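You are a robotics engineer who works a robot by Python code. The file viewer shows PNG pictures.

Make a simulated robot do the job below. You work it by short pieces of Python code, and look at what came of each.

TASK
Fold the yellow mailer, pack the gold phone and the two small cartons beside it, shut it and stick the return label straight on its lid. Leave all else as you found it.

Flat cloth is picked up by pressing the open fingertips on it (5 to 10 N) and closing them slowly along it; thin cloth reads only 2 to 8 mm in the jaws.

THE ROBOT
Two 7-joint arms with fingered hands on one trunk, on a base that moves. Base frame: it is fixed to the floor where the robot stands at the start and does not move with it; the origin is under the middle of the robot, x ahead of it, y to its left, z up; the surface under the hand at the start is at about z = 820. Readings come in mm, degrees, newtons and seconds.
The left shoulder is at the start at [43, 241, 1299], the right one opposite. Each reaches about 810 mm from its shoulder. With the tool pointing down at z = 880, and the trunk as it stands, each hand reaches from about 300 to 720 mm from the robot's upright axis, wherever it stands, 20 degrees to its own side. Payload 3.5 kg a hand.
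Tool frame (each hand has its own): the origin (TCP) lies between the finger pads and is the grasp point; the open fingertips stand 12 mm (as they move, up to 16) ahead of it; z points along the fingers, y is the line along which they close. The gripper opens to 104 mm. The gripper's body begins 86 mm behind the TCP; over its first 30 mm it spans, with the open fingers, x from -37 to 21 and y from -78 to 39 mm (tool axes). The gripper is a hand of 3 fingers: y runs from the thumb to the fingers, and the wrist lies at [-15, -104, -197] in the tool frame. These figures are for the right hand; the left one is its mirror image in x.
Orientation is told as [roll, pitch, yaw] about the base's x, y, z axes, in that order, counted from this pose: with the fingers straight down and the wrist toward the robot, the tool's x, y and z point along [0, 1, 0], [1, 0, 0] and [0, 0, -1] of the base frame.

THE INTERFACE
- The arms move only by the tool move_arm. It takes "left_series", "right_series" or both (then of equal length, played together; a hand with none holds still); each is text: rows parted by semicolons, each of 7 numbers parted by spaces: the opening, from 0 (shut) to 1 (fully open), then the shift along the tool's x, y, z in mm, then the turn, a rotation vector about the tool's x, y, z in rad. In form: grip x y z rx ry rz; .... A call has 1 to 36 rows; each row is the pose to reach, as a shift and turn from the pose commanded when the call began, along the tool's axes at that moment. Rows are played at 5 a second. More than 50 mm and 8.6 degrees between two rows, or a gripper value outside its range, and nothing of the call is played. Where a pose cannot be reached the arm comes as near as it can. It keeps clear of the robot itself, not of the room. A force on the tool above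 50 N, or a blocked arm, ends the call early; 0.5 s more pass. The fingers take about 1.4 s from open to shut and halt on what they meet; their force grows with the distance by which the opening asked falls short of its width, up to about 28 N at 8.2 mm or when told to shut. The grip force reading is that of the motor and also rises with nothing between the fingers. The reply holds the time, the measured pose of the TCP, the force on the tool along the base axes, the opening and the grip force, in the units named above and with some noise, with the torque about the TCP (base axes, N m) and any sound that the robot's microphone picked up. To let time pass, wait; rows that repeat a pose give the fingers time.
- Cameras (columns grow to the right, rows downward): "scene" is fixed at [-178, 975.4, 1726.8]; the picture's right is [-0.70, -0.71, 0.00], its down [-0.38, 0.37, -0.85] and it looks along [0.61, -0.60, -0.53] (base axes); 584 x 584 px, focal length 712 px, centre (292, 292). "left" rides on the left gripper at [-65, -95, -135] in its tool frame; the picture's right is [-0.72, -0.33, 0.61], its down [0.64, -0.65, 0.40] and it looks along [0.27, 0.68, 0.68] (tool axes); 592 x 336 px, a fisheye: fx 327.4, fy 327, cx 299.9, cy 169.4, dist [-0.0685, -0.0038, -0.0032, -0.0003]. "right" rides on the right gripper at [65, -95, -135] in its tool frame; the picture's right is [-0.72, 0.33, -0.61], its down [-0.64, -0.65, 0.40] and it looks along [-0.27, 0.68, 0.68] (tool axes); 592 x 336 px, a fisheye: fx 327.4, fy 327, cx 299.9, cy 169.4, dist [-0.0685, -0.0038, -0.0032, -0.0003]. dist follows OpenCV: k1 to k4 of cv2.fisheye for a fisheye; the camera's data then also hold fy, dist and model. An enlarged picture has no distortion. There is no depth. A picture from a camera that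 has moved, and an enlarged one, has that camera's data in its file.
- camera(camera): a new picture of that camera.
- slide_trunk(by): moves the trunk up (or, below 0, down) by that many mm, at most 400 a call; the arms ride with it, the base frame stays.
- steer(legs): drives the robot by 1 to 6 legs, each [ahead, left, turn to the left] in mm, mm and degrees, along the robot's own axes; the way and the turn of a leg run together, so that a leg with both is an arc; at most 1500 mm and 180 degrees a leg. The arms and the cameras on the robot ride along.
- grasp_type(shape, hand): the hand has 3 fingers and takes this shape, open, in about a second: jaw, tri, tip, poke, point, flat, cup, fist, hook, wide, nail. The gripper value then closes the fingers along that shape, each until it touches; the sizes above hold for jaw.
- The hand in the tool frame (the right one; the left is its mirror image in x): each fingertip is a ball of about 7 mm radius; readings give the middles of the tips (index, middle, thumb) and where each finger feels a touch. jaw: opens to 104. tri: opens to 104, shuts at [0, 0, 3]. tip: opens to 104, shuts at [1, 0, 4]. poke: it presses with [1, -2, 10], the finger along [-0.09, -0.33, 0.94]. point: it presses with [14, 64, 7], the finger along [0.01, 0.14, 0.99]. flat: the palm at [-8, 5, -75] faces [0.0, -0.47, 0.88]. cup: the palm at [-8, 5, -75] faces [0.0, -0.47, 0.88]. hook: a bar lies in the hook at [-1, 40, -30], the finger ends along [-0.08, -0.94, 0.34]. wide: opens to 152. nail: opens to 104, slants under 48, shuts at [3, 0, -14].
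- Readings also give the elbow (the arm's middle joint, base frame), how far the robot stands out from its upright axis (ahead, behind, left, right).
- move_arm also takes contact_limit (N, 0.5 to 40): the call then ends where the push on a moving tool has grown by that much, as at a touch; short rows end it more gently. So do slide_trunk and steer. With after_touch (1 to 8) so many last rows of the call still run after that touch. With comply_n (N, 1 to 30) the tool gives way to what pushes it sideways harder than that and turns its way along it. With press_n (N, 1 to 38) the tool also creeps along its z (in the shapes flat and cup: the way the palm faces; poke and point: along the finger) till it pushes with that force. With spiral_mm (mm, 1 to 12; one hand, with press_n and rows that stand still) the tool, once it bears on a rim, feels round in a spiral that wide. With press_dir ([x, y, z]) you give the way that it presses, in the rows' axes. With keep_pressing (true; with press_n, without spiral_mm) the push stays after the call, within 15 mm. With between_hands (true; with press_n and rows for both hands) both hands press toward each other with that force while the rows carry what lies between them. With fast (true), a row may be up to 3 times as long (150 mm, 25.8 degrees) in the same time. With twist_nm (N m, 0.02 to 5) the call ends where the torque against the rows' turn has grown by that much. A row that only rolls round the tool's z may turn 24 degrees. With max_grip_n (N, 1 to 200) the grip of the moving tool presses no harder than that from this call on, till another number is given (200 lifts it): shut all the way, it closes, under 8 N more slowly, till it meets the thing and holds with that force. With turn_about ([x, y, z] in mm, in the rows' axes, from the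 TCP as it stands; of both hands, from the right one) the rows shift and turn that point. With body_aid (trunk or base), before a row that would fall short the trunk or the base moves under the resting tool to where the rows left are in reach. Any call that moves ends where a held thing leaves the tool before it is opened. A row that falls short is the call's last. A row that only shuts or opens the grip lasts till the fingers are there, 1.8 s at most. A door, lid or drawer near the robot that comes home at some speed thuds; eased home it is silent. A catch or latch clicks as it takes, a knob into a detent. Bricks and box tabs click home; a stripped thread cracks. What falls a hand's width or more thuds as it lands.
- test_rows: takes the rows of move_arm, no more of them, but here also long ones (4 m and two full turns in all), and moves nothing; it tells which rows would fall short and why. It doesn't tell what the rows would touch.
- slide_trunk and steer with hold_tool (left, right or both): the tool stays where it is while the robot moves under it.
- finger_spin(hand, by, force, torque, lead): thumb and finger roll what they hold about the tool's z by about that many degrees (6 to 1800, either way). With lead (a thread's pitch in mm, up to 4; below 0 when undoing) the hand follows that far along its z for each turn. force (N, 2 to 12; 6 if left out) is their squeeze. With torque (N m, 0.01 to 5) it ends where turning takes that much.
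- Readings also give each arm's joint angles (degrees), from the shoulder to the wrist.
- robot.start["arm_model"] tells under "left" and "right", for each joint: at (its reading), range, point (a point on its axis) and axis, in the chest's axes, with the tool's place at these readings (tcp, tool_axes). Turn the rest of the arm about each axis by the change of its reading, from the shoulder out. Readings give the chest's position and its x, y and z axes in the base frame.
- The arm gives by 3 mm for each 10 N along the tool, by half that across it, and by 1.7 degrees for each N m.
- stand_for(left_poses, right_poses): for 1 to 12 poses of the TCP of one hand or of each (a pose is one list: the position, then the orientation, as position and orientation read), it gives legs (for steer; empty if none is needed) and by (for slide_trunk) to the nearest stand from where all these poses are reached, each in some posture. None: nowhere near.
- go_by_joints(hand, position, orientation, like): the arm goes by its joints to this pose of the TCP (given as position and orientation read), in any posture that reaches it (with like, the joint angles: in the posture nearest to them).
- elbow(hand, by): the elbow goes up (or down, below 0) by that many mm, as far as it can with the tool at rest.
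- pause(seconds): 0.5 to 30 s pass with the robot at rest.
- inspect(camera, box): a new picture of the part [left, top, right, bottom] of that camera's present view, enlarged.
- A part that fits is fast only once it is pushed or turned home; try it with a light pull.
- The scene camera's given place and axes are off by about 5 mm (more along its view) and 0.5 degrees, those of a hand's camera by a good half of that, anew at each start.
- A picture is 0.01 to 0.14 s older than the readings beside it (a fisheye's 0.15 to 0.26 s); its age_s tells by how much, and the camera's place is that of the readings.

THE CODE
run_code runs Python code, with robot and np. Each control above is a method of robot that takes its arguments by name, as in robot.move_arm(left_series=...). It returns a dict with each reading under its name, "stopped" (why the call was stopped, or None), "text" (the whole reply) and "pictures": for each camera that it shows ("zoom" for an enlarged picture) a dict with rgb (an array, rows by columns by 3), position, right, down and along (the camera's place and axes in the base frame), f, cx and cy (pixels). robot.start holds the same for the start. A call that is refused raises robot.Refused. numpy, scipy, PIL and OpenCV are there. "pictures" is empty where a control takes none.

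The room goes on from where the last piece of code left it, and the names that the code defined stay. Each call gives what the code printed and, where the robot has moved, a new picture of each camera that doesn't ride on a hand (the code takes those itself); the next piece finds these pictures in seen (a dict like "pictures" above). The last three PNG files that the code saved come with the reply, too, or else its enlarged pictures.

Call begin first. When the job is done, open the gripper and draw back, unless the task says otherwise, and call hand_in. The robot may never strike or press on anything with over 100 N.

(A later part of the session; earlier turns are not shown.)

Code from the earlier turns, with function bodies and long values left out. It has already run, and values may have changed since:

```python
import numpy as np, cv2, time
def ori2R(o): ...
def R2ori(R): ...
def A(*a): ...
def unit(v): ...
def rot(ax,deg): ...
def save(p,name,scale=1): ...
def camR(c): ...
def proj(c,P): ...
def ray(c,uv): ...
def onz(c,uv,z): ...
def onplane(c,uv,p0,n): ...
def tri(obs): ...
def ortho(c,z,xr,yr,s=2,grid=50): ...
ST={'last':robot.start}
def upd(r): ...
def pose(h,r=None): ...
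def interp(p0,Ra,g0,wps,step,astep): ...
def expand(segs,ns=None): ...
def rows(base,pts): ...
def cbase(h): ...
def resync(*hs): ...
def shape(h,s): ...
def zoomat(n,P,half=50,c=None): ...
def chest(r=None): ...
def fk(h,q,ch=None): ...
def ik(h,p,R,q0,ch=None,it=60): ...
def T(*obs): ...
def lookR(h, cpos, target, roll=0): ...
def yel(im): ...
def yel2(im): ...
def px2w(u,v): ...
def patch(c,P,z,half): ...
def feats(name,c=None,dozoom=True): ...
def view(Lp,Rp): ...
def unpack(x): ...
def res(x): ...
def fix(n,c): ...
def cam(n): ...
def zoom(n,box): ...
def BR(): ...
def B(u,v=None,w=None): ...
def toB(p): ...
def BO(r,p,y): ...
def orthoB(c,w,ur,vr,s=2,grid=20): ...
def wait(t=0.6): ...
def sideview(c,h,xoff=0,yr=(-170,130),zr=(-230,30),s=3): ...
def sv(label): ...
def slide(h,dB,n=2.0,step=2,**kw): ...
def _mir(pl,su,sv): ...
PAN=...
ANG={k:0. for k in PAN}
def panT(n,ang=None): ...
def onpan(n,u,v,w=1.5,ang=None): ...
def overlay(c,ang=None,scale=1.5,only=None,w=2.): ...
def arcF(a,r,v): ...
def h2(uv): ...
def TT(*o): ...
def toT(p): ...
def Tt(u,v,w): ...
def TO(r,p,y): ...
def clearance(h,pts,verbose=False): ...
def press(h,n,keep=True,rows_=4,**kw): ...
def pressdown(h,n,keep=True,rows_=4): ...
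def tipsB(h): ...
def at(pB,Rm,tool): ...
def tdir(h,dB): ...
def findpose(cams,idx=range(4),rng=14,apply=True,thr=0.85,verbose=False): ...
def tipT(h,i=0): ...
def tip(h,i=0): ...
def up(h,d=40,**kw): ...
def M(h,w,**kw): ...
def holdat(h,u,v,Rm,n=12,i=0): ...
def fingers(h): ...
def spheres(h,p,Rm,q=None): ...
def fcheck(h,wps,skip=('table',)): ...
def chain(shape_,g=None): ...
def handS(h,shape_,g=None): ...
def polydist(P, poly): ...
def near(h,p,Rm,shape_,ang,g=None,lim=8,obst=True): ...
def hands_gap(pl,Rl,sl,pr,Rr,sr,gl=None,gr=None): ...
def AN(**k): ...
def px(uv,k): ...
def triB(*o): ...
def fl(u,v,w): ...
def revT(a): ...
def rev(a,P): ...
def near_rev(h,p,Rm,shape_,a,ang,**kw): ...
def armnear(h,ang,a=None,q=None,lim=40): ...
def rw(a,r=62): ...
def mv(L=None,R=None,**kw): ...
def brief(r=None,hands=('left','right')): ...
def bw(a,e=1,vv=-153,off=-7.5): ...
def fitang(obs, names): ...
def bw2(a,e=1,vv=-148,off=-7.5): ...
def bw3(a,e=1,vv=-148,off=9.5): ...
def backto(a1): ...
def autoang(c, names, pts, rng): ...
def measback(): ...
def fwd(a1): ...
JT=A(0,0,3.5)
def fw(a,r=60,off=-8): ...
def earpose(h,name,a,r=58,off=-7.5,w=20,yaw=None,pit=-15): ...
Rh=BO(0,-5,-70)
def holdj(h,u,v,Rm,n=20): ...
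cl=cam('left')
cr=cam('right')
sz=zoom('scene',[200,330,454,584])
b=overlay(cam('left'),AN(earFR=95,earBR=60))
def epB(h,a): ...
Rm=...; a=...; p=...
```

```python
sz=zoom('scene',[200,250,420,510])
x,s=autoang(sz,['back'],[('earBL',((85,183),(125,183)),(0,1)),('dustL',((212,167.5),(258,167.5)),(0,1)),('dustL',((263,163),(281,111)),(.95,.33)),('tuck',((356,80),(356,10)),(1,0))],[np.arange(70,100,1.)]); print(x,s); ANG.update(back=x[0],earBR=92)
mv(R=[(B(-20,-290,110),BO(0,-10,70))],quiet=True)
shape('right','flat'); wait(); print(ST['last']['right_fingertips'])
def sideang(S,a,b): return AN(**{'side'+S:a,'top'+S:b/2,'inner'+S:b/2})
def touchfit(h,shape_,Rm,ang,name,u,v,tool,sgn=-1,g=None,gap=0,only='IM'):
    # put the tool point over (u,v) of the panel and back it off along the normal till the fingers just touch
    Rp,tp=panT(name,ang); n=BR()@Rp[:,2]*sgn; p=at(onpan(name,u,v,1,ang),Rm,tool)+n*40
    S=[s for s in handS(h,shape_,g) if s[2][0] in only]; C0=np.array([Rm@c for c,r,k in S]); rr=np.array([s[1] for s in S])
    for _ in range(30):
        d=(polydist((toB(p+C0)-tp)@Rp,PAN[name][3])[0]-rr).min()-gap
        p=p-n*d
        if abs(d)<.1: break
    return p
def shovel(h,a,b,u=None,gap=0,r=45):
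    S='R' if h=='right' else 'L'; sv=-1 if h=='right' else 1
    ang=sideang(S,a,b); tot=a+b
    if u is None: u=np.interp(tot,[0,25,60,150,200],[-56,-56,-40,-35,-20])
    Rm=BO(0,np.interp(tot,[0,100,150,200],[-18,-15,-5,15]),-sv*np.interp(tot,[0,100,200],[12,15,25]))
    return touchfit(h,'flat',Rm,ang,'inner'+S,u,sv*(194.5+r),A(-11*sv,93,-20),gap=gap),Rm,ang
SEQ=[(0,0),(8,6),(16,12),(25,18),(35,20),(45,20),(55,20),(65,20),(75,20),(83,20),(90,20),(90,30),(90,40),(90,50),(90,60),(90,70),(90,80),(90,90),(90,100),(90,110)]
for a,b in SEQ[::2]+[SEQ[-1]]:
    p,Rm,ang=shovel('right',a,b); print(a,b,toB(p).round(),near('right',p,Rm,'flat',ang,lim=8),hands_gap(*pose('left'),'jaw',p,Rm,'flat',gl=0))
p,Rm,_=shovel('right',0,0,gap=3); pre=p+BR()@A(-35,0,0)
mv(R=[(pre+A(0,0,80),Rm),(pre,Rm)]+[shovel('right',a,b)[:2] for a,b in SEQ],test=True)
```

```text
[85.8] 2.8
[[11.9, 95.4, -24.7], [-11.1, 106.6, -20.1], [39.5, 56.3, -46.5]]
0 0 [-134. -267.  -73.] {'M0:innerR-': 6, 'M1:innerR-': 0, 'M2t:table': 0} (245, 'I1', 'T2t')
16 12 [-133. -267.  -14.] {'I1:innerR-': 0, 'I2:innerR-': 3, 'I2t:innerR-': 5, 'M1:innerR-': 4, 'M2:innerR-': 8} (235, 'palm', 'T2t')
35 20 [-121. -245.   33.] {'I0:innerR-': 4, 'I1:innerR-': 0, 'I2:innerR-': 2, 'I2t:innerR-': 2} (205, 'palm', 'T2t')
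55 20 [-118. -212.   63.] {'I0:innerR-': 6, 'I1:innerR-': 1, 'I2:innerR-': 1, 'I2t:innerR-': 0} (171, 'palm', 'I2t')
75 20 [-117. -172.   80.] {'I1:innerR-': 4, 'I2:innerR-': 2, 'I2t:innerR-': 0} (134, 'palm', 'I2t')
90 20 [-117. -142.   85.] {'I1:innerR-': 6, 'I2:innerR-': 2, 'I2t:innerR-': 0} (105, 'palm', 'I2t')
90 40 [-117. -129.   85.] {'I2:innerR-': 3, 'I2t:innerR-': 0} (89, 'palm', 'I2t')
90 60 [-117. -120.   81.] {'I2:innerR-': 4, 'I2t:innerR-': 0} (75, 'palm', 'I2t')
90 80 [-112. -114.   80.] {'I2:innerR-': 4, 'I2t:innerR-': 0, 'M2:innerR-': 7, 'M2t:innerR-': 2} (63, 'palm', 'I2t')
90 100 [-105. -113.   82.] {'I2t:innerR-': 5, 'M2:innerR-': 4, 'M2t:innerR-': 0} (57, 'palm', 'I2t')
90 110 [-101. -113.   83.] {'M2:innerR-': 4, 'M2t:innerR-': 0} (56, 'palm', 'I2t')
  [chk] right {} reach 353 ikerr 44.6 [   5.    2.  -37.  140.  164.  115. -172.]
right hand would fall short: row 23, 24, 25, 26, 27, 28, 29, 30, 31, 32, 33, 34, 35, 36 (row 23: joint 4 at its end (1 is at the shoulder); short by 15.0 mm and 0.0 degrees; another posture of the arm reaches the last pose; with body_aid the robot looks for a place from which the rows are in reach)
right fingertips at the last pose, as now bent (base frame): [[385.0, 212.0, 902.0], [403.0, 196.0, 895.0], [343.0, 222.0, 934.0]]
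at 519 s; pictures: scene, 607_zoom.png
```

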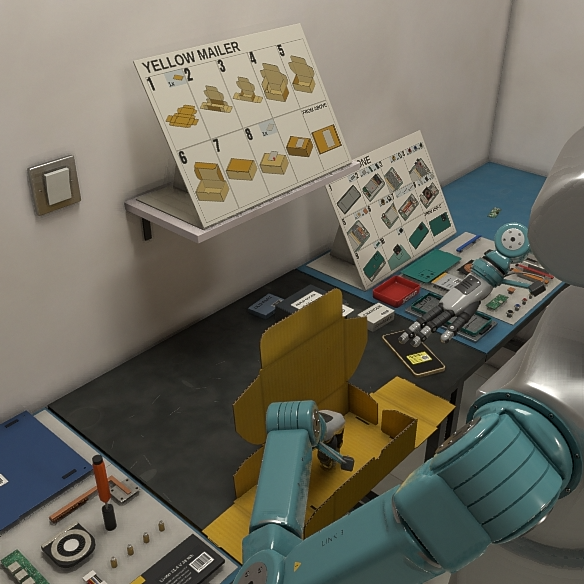

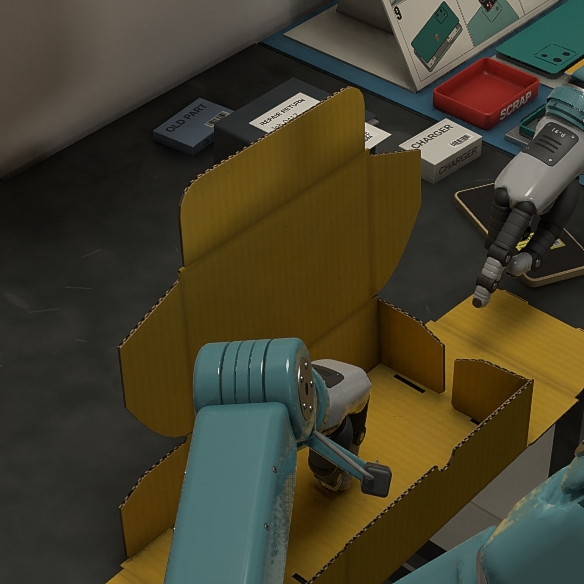

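```python
def shovel(h,a,b,u=None,gap=0,r=45):
    S='R' if h=='right' else 'L'; sv=-1 if h=='right' else 1
    ang=sideang(S,a,b); tot=a+b
    if u is None: u=np.interp(tot,[0,20,55,110,200],[-67,-67,-40,-18,-10])
    Rm=BO(0,np.interp(tot,[0,70,110,150,200],[-20,-20,-12,0,20]),-sv*np.interp(tot,[0,20,60,110,200],[22,25,50,75,80]))
    return touchfit(h,'flat',Rm,ang,'inner'+S,u,sv*(194.5+r),A(-11*sv,93,-20),gap=gap),Rm,ang
for a,b in SEQ[::2]+[SEQ[-1]]:
    p,Rm,ang=shovel('right',a,b); print(a,b,toB(p).round(),near('right',p,Rm,'flat',ang,lim=8),hands_gap(*pose('left'),'jaw',p,Rm,'flat',gl=0))
p,Rm,_=shovel('right',0,0,gap=3); pre=p+BR()@A(-35,0,0)
path=[(pre+BR()@A(30,-40,150),BO(0,-15,45)),(pre+A(0,0,50),Rm),(pre,Rm)]
mv(R=path+[shovel('right',a,b)[:2] for a,b in SEQ],test=True)
```

```text
0 0 [-138. -280.  -73.] {'M1:innerR-': 0, 'M2:innerR-': 6, 'M2t:table': 8} (251, 'I1', 'I2t')
16 12 [-125. -286.  -15.] {'I1:innerR-': 0, 'I2:innerR-': 1, 'I2t:innerR-': 2, 'M1:innerR-': 1, 'M2:innerR-': 3, 'M2t:innerR-': 4} (237, 'I0', 'I2t')
35 20 [ -87. -279.   29.] {'I1:innerR-': 5, 'I2:innerR-': 2, 'I2t:innerR-': 0, 'M1:innerR-': 8, 'M2:innerR-': 5, 'M2t:innerR-': 3} (203, 'palm', 'I2t')
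55 20 [ -66. -255.   58.] {'I2:innerR-': 4, 'I2t:innerR-': 0, 'M2:innerR-': 5, 'M2t:innerR-': 1} (167, 'palm', 'M2t')
75 20 [ -46. -225.   80.] {'I2:innerR-': 7, 'I2t:innerR-': 2, 'M2:innerR-': 5, 'M2t:innerR-': 0} (127, 'palm', 'M2t')
90 20 [ -30. -199.   88.] {'I2t:innerR-': 5, 'M2:innerR-': 6, 'M2t:innerR-': 0} (95, 'palm', 'M2t')
90 40 [ -27. -185.   93.] {'I2t:innerR-': 5, 'M2:innerR-': 6, 'M2t:innerR-': 0} (76, 'palm', 'M2t')
90 60 [ -24. -173.   93.] {'I2t:innerR-': 4, 'M2:innerR-': 6, 'M2t:innerR-': 0} (58, 'palm', 'M2t')
90 80 [ -21. -165.   91.] {'I2:innerR-': 8, 'I2t:innerR-': 3, 'M2:innerR-': 5, 'M2t:innerR-': 0} (46, 'palm', 'M2t')
90 100 [ -17. -160.   87.] {'I2:innerR-': 6, 'I2t:innerR-': 2, 'M2:innerR-': 4, 'M2t:innerR-': 0} (44, 'palm', 'M2t')
90 110 [ -16. -160.   84.] {'I2:innerR-': 5, 'I2t:innerR-': 1, 'M2:innerR-': 4, 'M2t:innerR-': 0} (45, 'I0', 'M2t')
  [chk] right {} reach 371 ikerr 0.3 [ 123.   27. -147.  113.  -72.   26.  162.]
every row is in reach
right fingertips at the last pose, as now bent (base frame): [[391.0, 212.0, 895.0], [415.0, 217.0, 887.0], [360.0, 186.0, 929.0]]
at 519 s; pictures: scene
```

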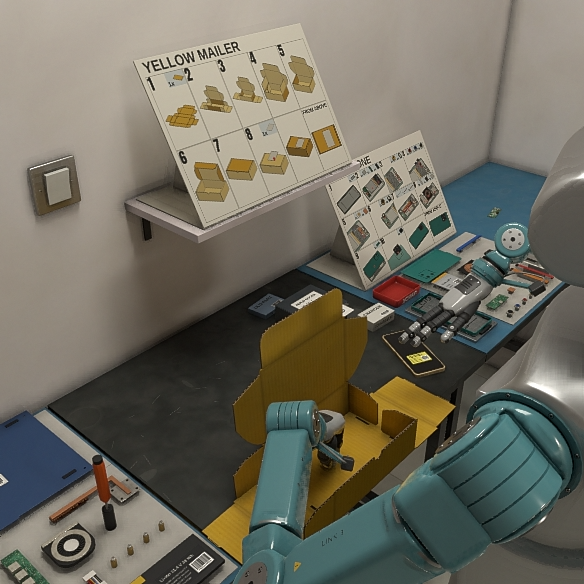

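```python
mv(R=path); mv(R=(p,Rm),step=8,contact_limit=3)
mv(R=[shovel('right',a,b)[:2] for a,b in SEQ[:6]],step=8,hold=3); brief(None,('left',))
wait(); ang=sideang('R',45,20); save(overlay(zoom('scene',[260,280,494,514]),ang),'b.png'); save(overlay(cam('right'),ang,2),'a.png')
```

```text
R pB [-171.5, -282.2, -76.2] oB [-0.1, -19.9, 21.8] F [-0.5, -0.2, 0.2] op 96.1 gf 0.2 q [-44, 14, 14, 115, 81, -28, -73] touch None
R pB [-136.3, -280.1, -76.3] oB [-0.1, -19.9, 21.8] F [-0.4, -0.3, 0.2] op 96.1 gf 0.0 q [-38, 15, 13, 114, 72, -30, -64] touch None
R pB [-75.9, -269.9, 43.5] oB [-0.2, -19.9, 52.5] F [-0.2, -0.69, -0.92] op 0.0 gf 0.1 q [-22, 40, 15, 121, 86, -55, -56] touch [[16.3, 104.9, -25.8], None, None]
L pB [9.9, 24.6, 14.6] oB [0.2, -5.9, -70.0] F [-1.43, 2.28, 20.17] op 0.0 gf 27.9 q [39, 28, -56, 101, 55, -56, -18] touch None
at 530 s; pictures: scene, b.png, a.png
```

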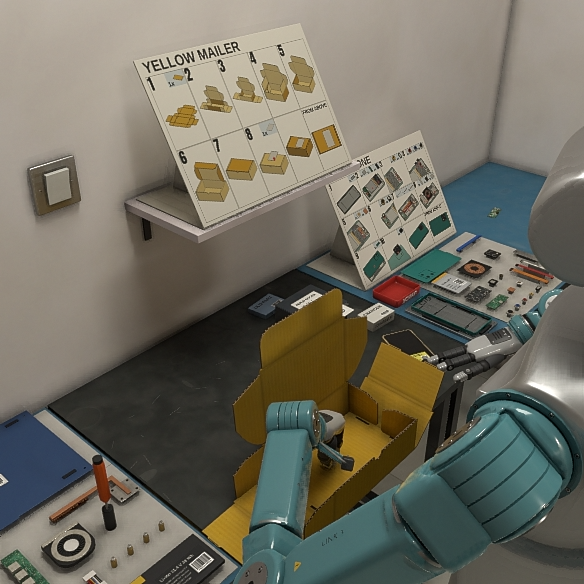

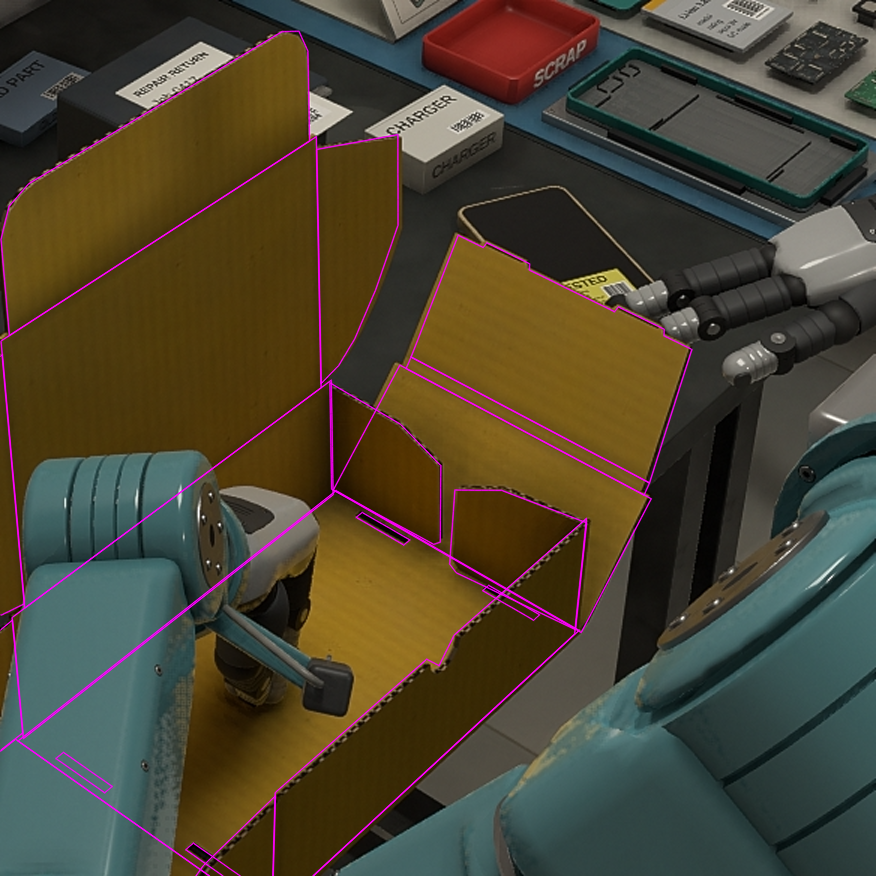

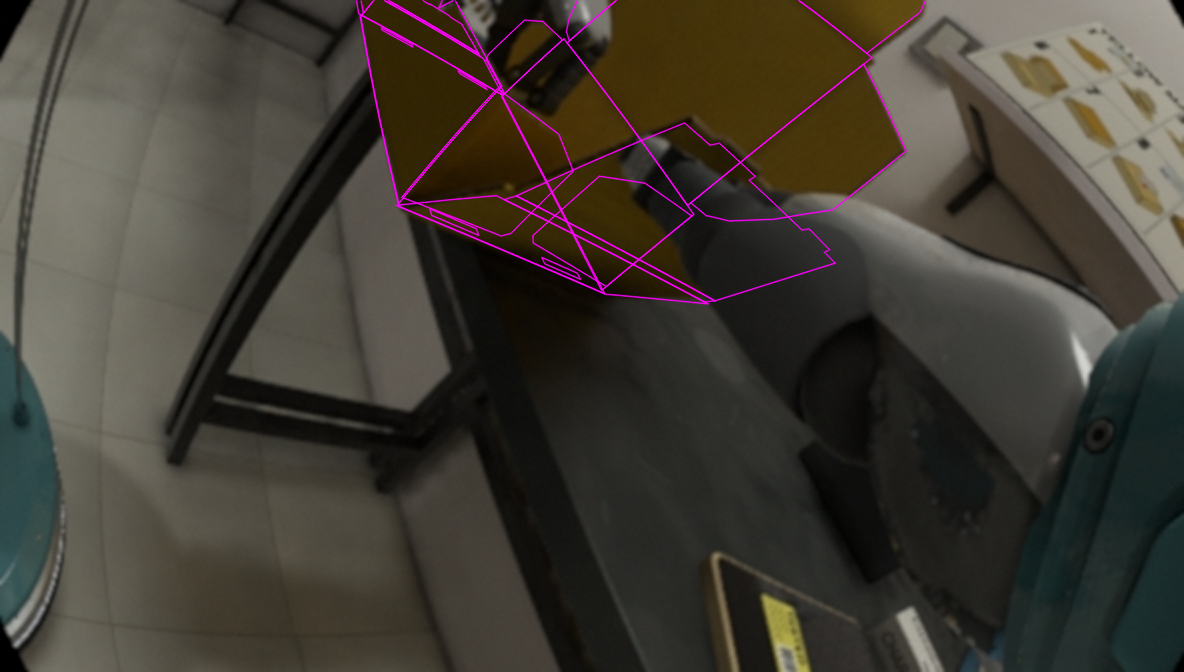

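```python
mv(R=[shovel('right',a,b)[:2] for a,b in SEQ[6:15]],step=8,hold=3); brief(None,('left',))
wait(); ang=sideang('R',90,60); save(overlay(zoom('scene',[290,320,460,490]),ang),'b.png'); save(overlay(cam('right'),ang,2),'a.png'); save(zoomat('right',B(-72,-113,70),45),'c.png',1.3)
```

```text
R pB [-24.3, -174.1, 94.5] oB [-0.1, -0.4, 77.1] F [-0.25, -0.87, 1.88] op 0.1 gf 0.0 q [27, 42, -24, 118, 73, -82, -35] touch [None, [-9.4, 109.5, -15.1], None]
L pB [10.0, 24.6, 14.6] oB [0.3, -5.9, -70.0] F [-1.14, 2.26, 20.01] op 0.0 gf 28.2 q [39, 28, -56, 101, 55, -56, -18] touch None
at 536 s; pictures: scene, b.png, a.png, c.png
```

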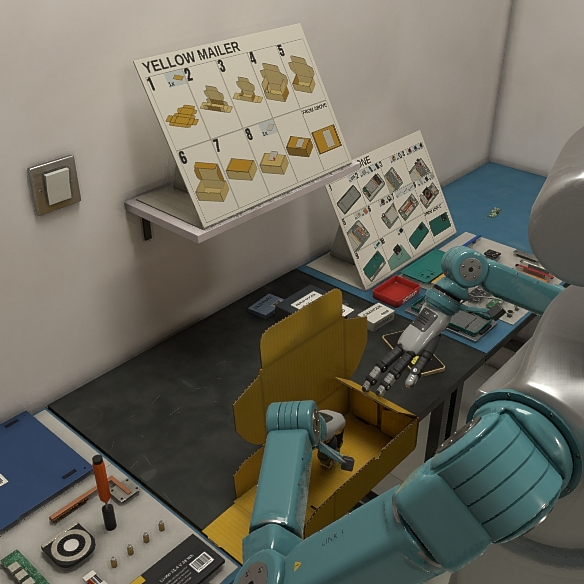

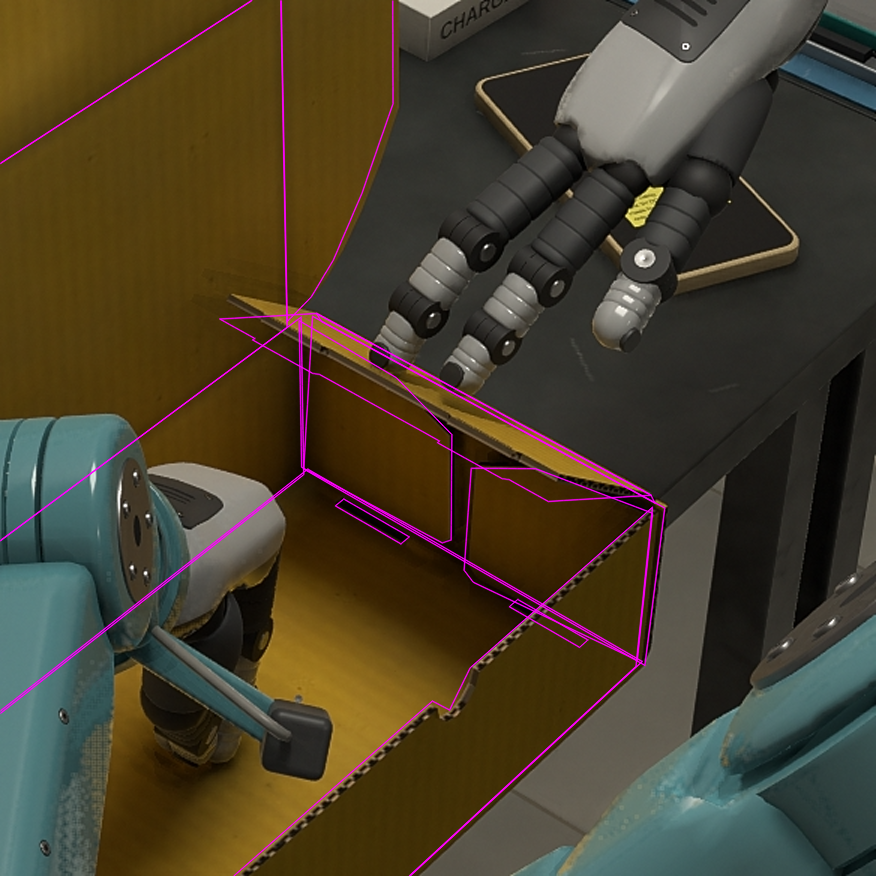

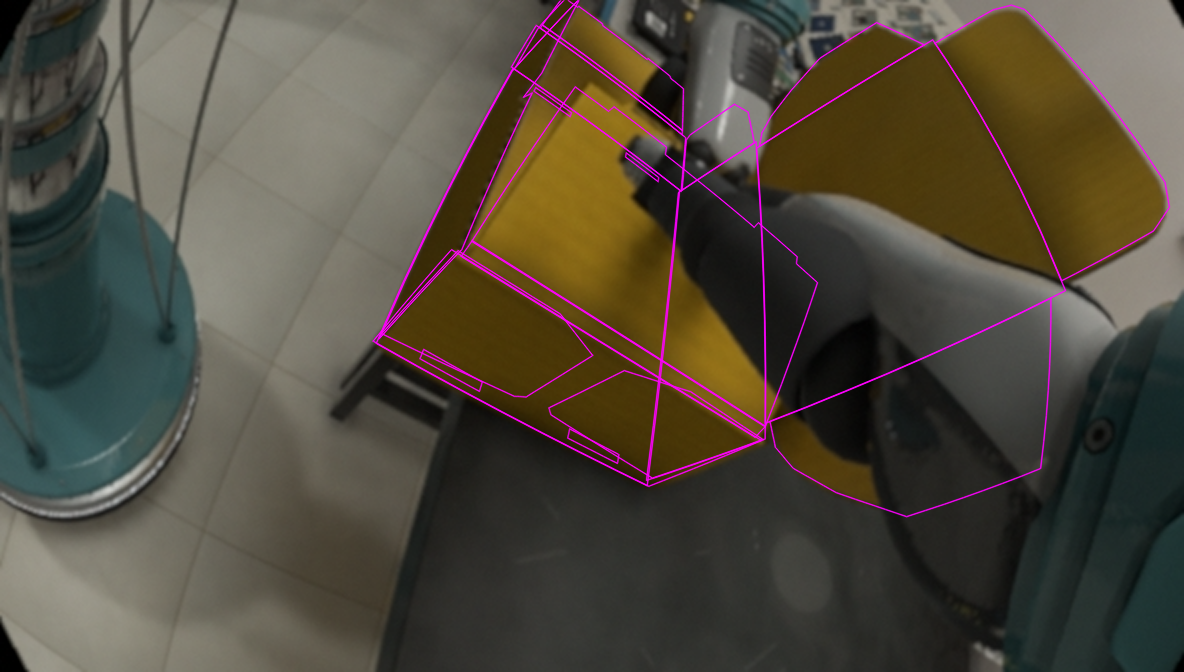

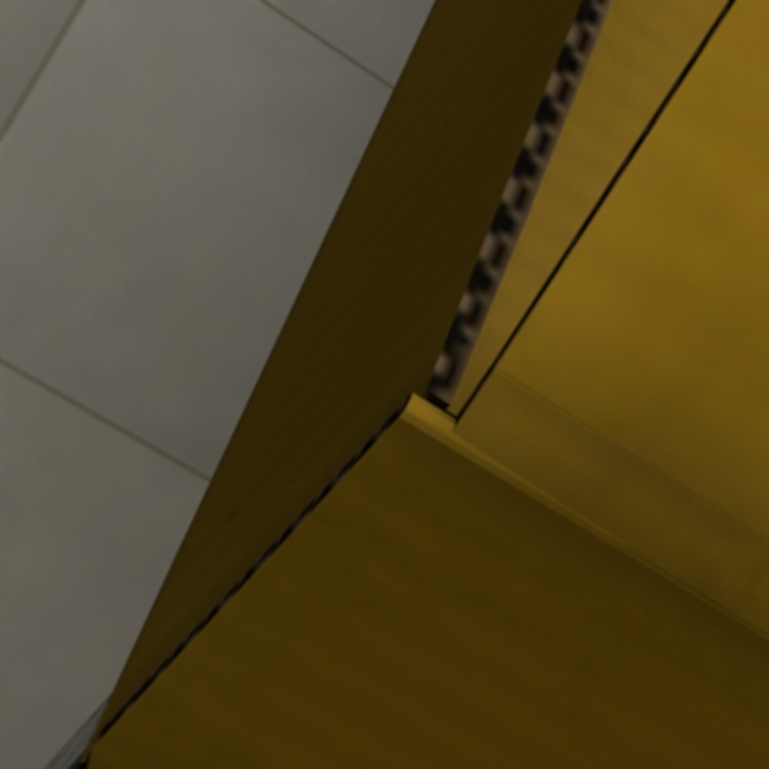

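```python
def shovel2(h,a,b,gap=0,r=48):
    S='R' if h=='right' else 'L'; sv=-1 if h=='right' else 1
    ang=sideang(S,a,b)
    Rm=BO(0,np.interp(b,[60,110,130],[0,22,35]),-sv*80)
    return touchfit(h,'flat',Rm,ang,'inner'+S,-10,sv*(194.5+r),A(-11*sv,93,-20),gap=gap),Rm,ang
for b in (90,110,130):
    p,Rm,ang=shovel2('right',90,b); print(b,near('right',p,Rm,'flat',ang,lim=8),hands_gap(*pose('left'),'jaw',p,Rm,'flat',gl=0))
mv(R=[shovel2('right',90,b)[:2] for b in range(66,103,6)],step=8,hold=3)
wait(); ang=sideang('R',90,95); a=overlay(zoom('scene',[290,320,460,490]),ang,1)
mv(R=[shovel2('right',90,b)[:2] for b in range(106,131,4)],step=8,hold=3)
wait(); ang=sideang('R',88,122); save(np.hstack([a,overlay(zoom('scene',[290,320,460,490]),ang,1)]),'b.png'); save(overlay(cam('right'),ang,2),'a.png')
```

```text
90 {'I2:innerR-': 7, 'I2t:innerR-': 3, 'M2:innerR-': 5, 'M2t:innerR-': 0} (40, 'palm', 'M2t')
110 {'I2:innerR-': 6, 'I2t:innerR-': 2, 'M2:innerR-': 4, 'M2t:innerR-': 0} (42, 'I0', 'M2t')
130 {'I2:innerR-': 5, 'I2t:innerR-': 2, 'M2:innerR-': 4, 'M2t:innerR-': 0} (49, 'M0', 'M2t')
R pB [-16.1, -157.3, 89.9] oB [-0.2, 18.4, 79.7] F [-0.44, -0.36, 1.37] op 0.1 gf 0.1 q [42, 33, -40, 113, 61, -98, -26] touch [None, [-10.4, 108.2, -14.7], None]
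R pB [-15.0, -154.7, 90.3] oB [-0.2, 34.5, 79.7] F [0.21, 0.34, 2.19] op 0.1 gf 0.1 q [56, 29, -58, 107, 60, -105, -16] touch [None, [-12.5, 106.4, -13.8], None]
at 542 s; pictures: scene, b.png, a.png
```

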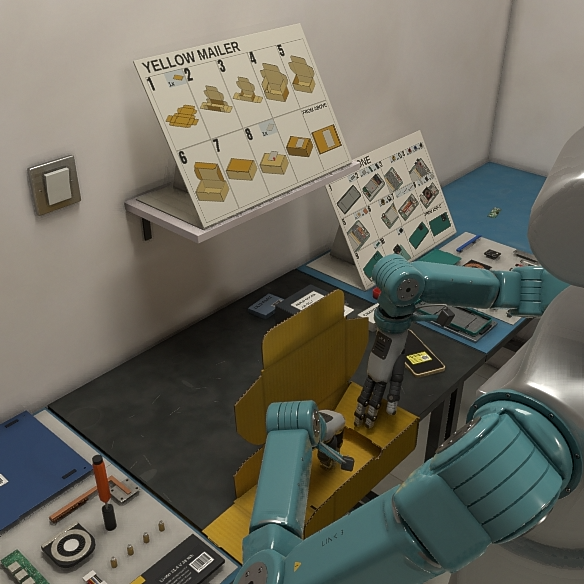

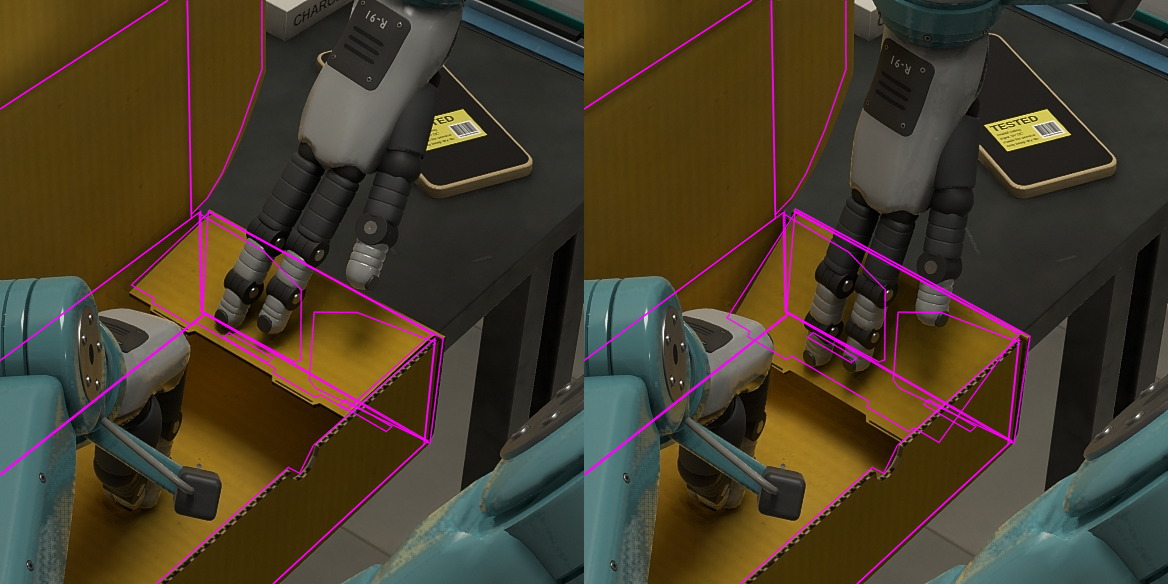

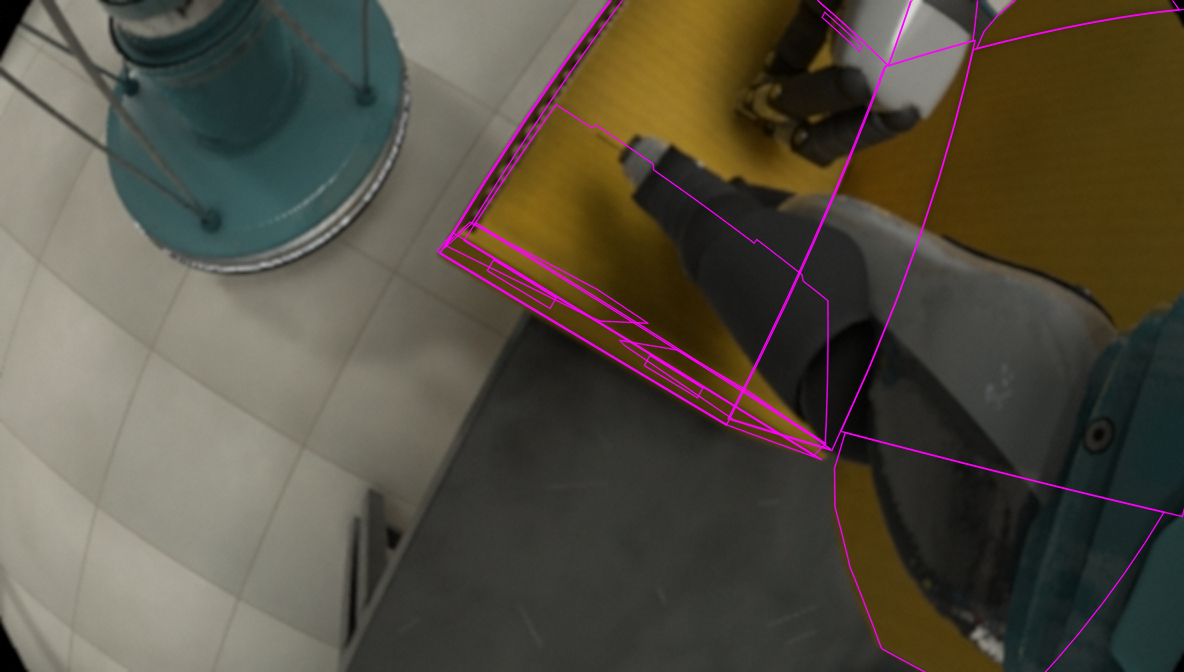

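```python
mv(R=[shovel2('right',90,b)[:2] for b in range(122,60,-8)]+[shovel('right',a,b)[:2] for a,b in ((85,55),(78,50),(70,45),(62,40))],step=10,hold=2)
p,Rm=pose('right'); mv(R=(p+BR()@A(0,-25,30),None),quiet=True)
wait(1); cr=cam('right'); sz=zoom('scene',[290,320,460,490]); ang=sideang('R',62,75); save(overlay(sz,ang),'b.png'); save(overlay(cr,ang,2),'a.png'); 
```

```text
R pB [-39.0, -239.3, 77.8] oB [-0.2, -13.5, 70.9] F [-0.07, 0.35, 0.02] op 0.1 gf 0.0 q [11, 66, -23, 115, 101, -50, -55] touch None
at 548 s; pictures: scene, b.png, a.png
```

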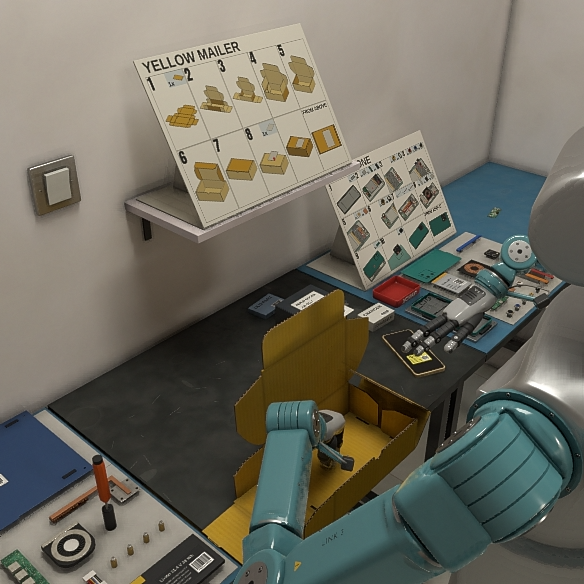

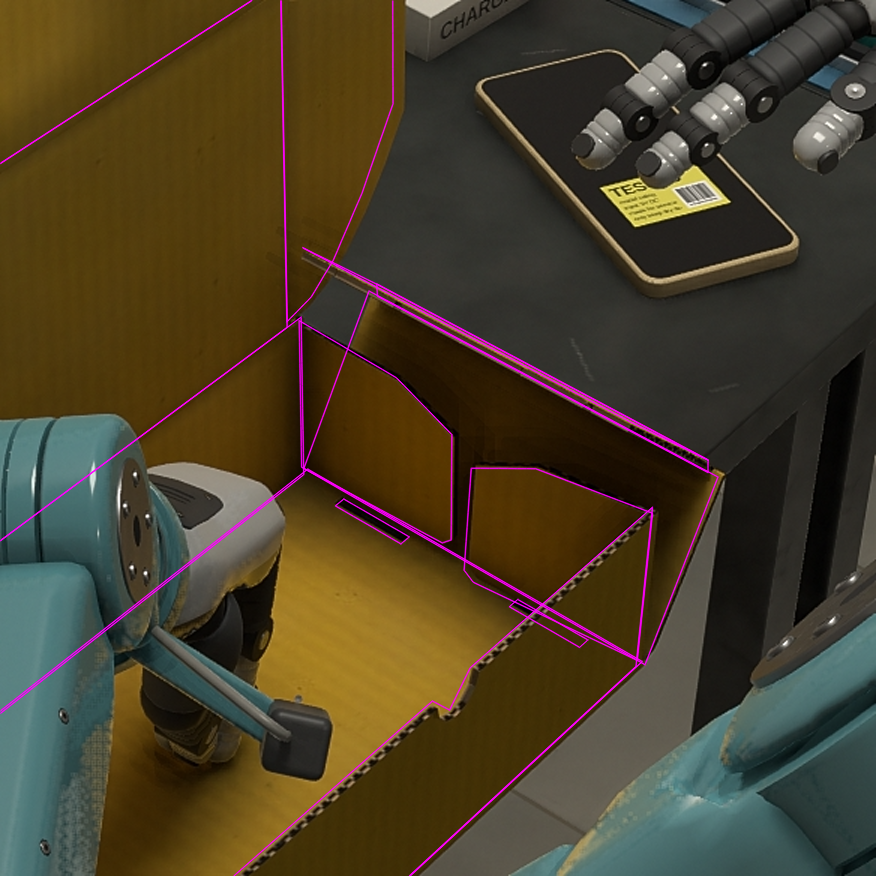

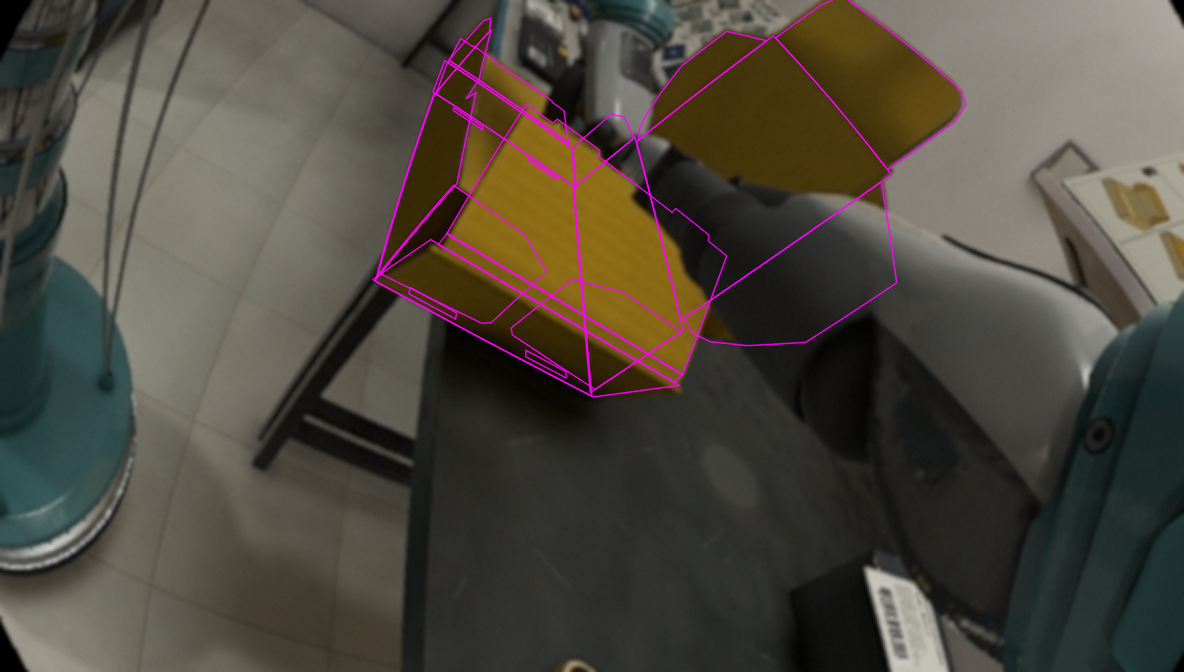

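```python
def sideang(S,a,b): 
    t=min(b*0.85,90) if b<150 else 90
    return AN(**{'side'+S:a,'top'+S:t,'inner'+S:b-t})
def squeeze(h,a,b,rho=None,r=50,gapT=0,gapF=0,u=0):
    S='R' if h=='right' else 'L'; sv=-1 if h=='right' else 1; ang=sideang(S,a,b)
    if rho is None: rho=np.interp(a+b,[137,166,200,230,255,270],[60,58,50,38,26,23])
    T_=onpan('side'+S,u,sv*(116+rho),-7-gapT,ang); F_=onpan('inner'+S,u,sv*(194.5+r),-7-gapF,ang)
    d=np.linalg.norm(F_-T_); pit=-np.degrees(np.arcsin((F_-T_)[2]/d)); Rm=BO(0,pit,-sv*90)
    return at((T_+F_)/2,Rm,(0,0,4)),Rm,float(np.clip((d-15)/104,0,1)),ang
SQ=[(61,76),(70,76),(80,76),(90,78),(90,90),(90,100),(90,110),(90,120),(90,130),(90,140),(90,150),(90,160),(90,168),(90,175),(90,180)]
ANG.update(back=87)
for a,b in SQ[::2]:
    p,Rm,g,ang=squeeze('right',a,b); print(a,b,toB(p).round(),R2ori(BR().T@Rm).round(),round(g,2),near('right',p,Rm,'jaw',ang,g=g,lim=5),hands_gap(*pose('left'),'jaw',p,Rm,'jaw',gl=0,gr=g))
p,Rm,g,ang=squeeze('right',61,76,gapT=8,gapF=8); pre=p-Rm[:,2]*45; print(near('right',p,Rm,'jaw',ang,g=g),near('right',pre,Rm,'jaw',ang,g=g))
mv(R=[(pre,Rm,g),(p,Rm,g)]+[squeeze('right',a,b)[:3] for a,b in SQ],test=True)
```

```text
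61 76 [   0. -138.   82.] [  0. -59.  90.] 0.53 {'T2t:sideR-': 0, 'I2:innerR-': 5, 'I2t:innerR-': 0, 'M2t:innerR-': 0} (101, 'palm', 'M2t')
80 76 [  -0. -110.   84.] [  0. -41.  90.] 0.54 {'T2t:sideR-': 0, 'I2:innerR-': 5, 'I2t:innerR-': 0, 'M2t:innerR-': 0} (66, 'palm', 'M2t')
90 90 [  0. -94.  74.] [  0. -23.  90.] 0.53 {'T2t:sideR-': 0, 'I2:innerR-': 5, 'I2t:innerR-': 0, 'M2t:innerR-': 0} (39, 'palm', 'M1')
90 110 [  0. -93.  62.] [  0. -11.  90.] 0.49 {'T2:sideR-': 4, 'T2t:sideR-': 0, 'I2:innerR-': 5, 'I2t:innerR-': 0, 'M2t:innerR-': 0} (33, 'palm', 'M1')
90 130 [  0. -95.  50.] [ 0. -4. 90.] 0.42 {'T2:sideR-': 4, 'T2t:sideR-': 0, 'I2:innerR-': 5, 'I2t:innerR-': -1, 'M2t:innerR-': -1} (31, 'palm', 'M0')
90 150 [   0. -101.   39.] [ 0.  0. 90.] 0.31 {'T2:sideR-': 3, 'T2t:sideR-': 0, 'I2:innerR-': 4, 'I2t:innerR-': -1, 'M2t:innerR-': -1} (41, 'I0', 'M0')
90 168 [  -0. -108.   31.] [ 0.  1. 90.] 0.18 {'T2:sideR-': 2, 'T2t:sideR-': 0, 'I2:innerR-': 2, 'I2t:innerR-': -1, 'M2:innerR-': 4, 'M2t:innerR-': -1} (55, 'I0', 'M0')
90 180 [   0. -113.   28.] [ 0.  2. 90.] 0.08 {'I1:earFR+': 3, 'I2:earFR+': -1, 'I2t:earFR+': -3, 'M2:earBR+': 5, 'M2t:earBR+': 1, 'T1:sideR-': 5, 'T2:sideR-': 2, 'T2t:sideR-': -1, 'I1:innerR-': 4, 'I2:innerR-': 1, 'I2t:innerR-': -2, 'M2:innerR-': 2, 'M2t:innerR-': -2} (60, 'palm', 'palm')
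{'I2t:innerR-': 8, 'M2t:innerR-': 8} {}
  [chk] right {} reach 514 ikerr 0.1 [ 45.  38. -55. 100.  76. -69. -45.]
every row is in reach
right fingertips at the last pose, as now bent (base frame): [[387.0, 257.0, 868.0], [409.0, 268.0, 863.0], [361.0, 216.0, 892.0]]
at 548 s; pictures: scene
```

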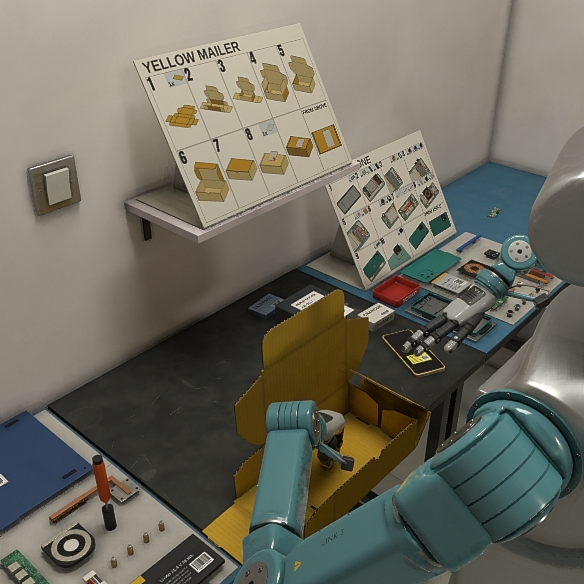

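```python
shape('right','jaw')
mv(R=[(pre+BR()@A(0,-20,20),Rm,g),(pre,Rm,g)],quiet=True); mv(R=[(p,Rm,g)],step=10,hold=1,max_grip_n=14)
wait(); a=overlay(zoom('scene',[290,320,460,490]),ang,1)
mv(R=[squeeze('right',a_,b_)[:3] for a_,b_ in SQ[:9]],step=4,astep=3,hold=3)
wait(); ang=sideang('R',90,130); save(np.hstack([a,overlay(zoom('scene',[290,320,460,490]),ang,1)]),'b.png'); save(overlay(cam('right'),ang,2),'a.png'); brief(None,('left',))
```

```text
R pB [0.3, -143.7, 81.5] oB [-0.2, -61.6, 90.2] F [0.1, 0.5, 0.3] op 64.9 gf 0.1 q [24, 30, -20, 68, 134, -86, -102] touch None
R pB [-0.1, -95.8, 52.3] oB [0.2, -4.3, 89.6] F [0.57, 0.99, 1.93] op 42.9 gf 0.1 q [44, 38, -51, 102, 81, -68, -46] touch [[5.9, 22.7, 8.7], [-13.9, 27.0, 11.4], [0.0, -19.8, 3.2]]
L pB [10.2, 24.9, 13.9] oB [0.2, -6.0, -70.0] F [-0.5, 1.4, 19.71] op 0.0 gf 27.5 q [39, 28, -56, 101, 55, -56, -18] touch None
at 560 s; pictures: scene, b.png, a.png
```

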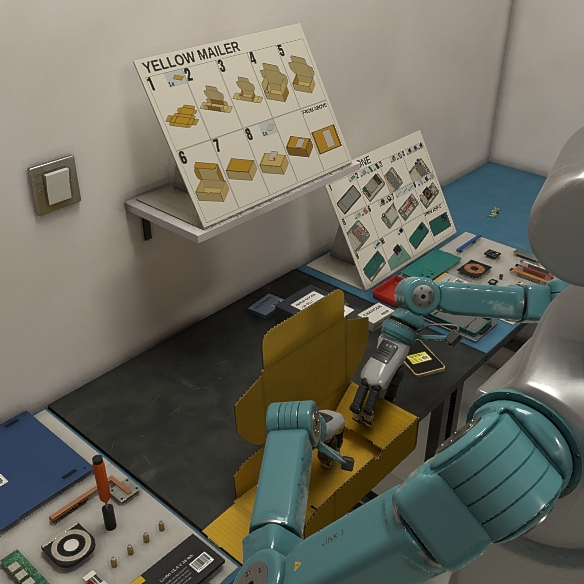

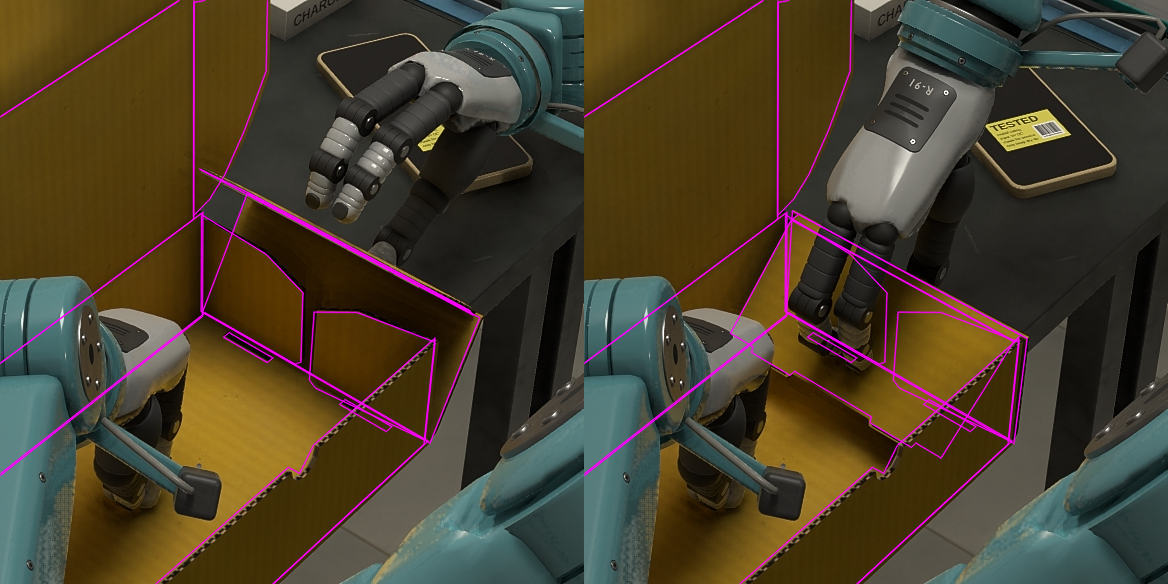

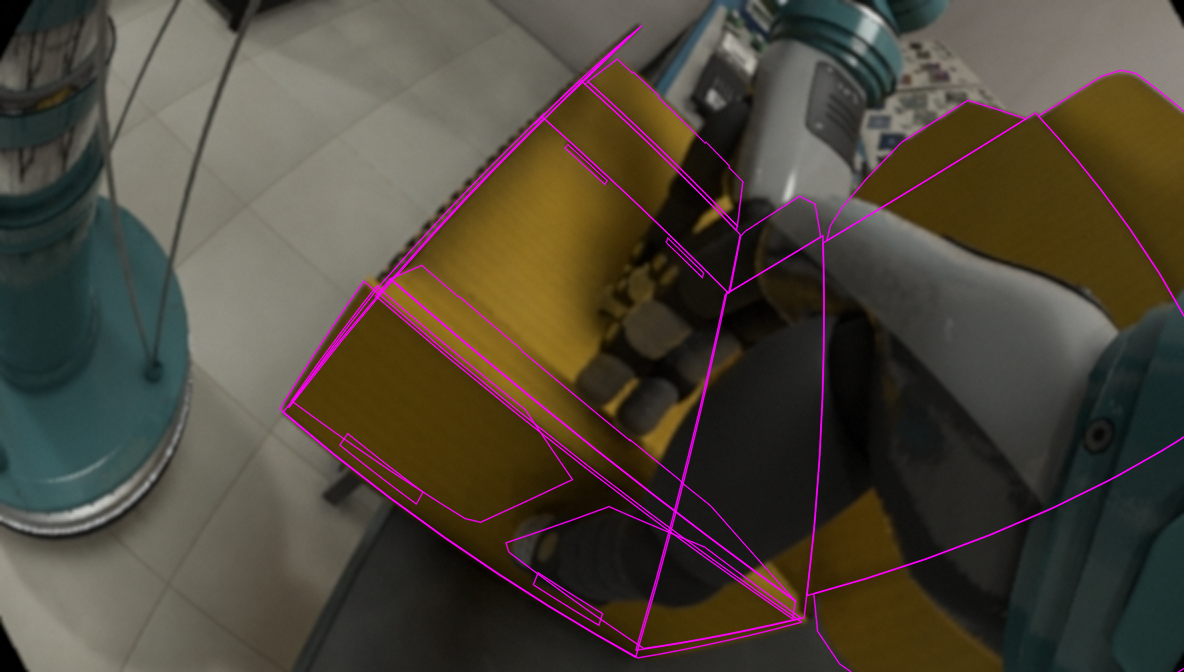

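```python
r=mv(R=[squeeze('right',a_,b_)[:3] for a_,b_ in SQ[9:13]],step=3,astep=3,hold=3)
wait(); a=zoomat('left',B(0,-108,20),60)['rgb']
r=mv(R=[squeeze('right',a_,b_)[:3] for a_,b_ in SQ[13:]],step=2,astep=3,hold=4)
wait(); b=zoomat('left',B(0,-108,20),60)['rgb']; save(np.hstack([a,b]),'a.png'); save(zoom('scene',[320,360,440,480]),'b.png',1.5); brief()
```

```text
R pB [0.8, -106.5, 35.9] oB [-0.2, 0.8, 89.7] F [-1.66, 1.7, 11.71] op 26.2 gf 14.1 q [45, 37, -53, 101, 77, -70, -45] touch [[6.1, 14.0, 4.5], [-11.2, 13.9, 4.0], [1.5, -9.7, 1.4]]
!! off right 9.1 mm 1.0 deg
R pB [1.4, -107.2, 35.2] oB [-0.3, 1.5, 89.8] F [-0.49, 6.68, 15.66] op 25.9 gf 14.4 q [45, 37, -53, 101, 76, -70, -45] touch [[5.7, 15.3, 5.0], [-12.6, 16.0, 5.7], [0.6, -9.4, 0.7]]
L pB [10.1, 25.0, 13.9] oB [0.2, -6.2, -70.1] F [0.77, -0.29, 18.87] op 0.0 gf 27.8 q [39, 28, -56, 101, 55, -56, -18] touch None
R pB [1.4, -107.2, 35.2] oB [-0.3, 1.5, 89.8] F [-0.6, 6.31, 15.72] op 25.9 gf 14.0 q [45, 37, -53, 101, 76, -70, -45] touch [[6.6, 15.2, 4.7], [-12.0, 15.3, 5.6], [0.6, -9.4, 1.2]]
at 566 s; pictures: scene, a.png, b.png
```

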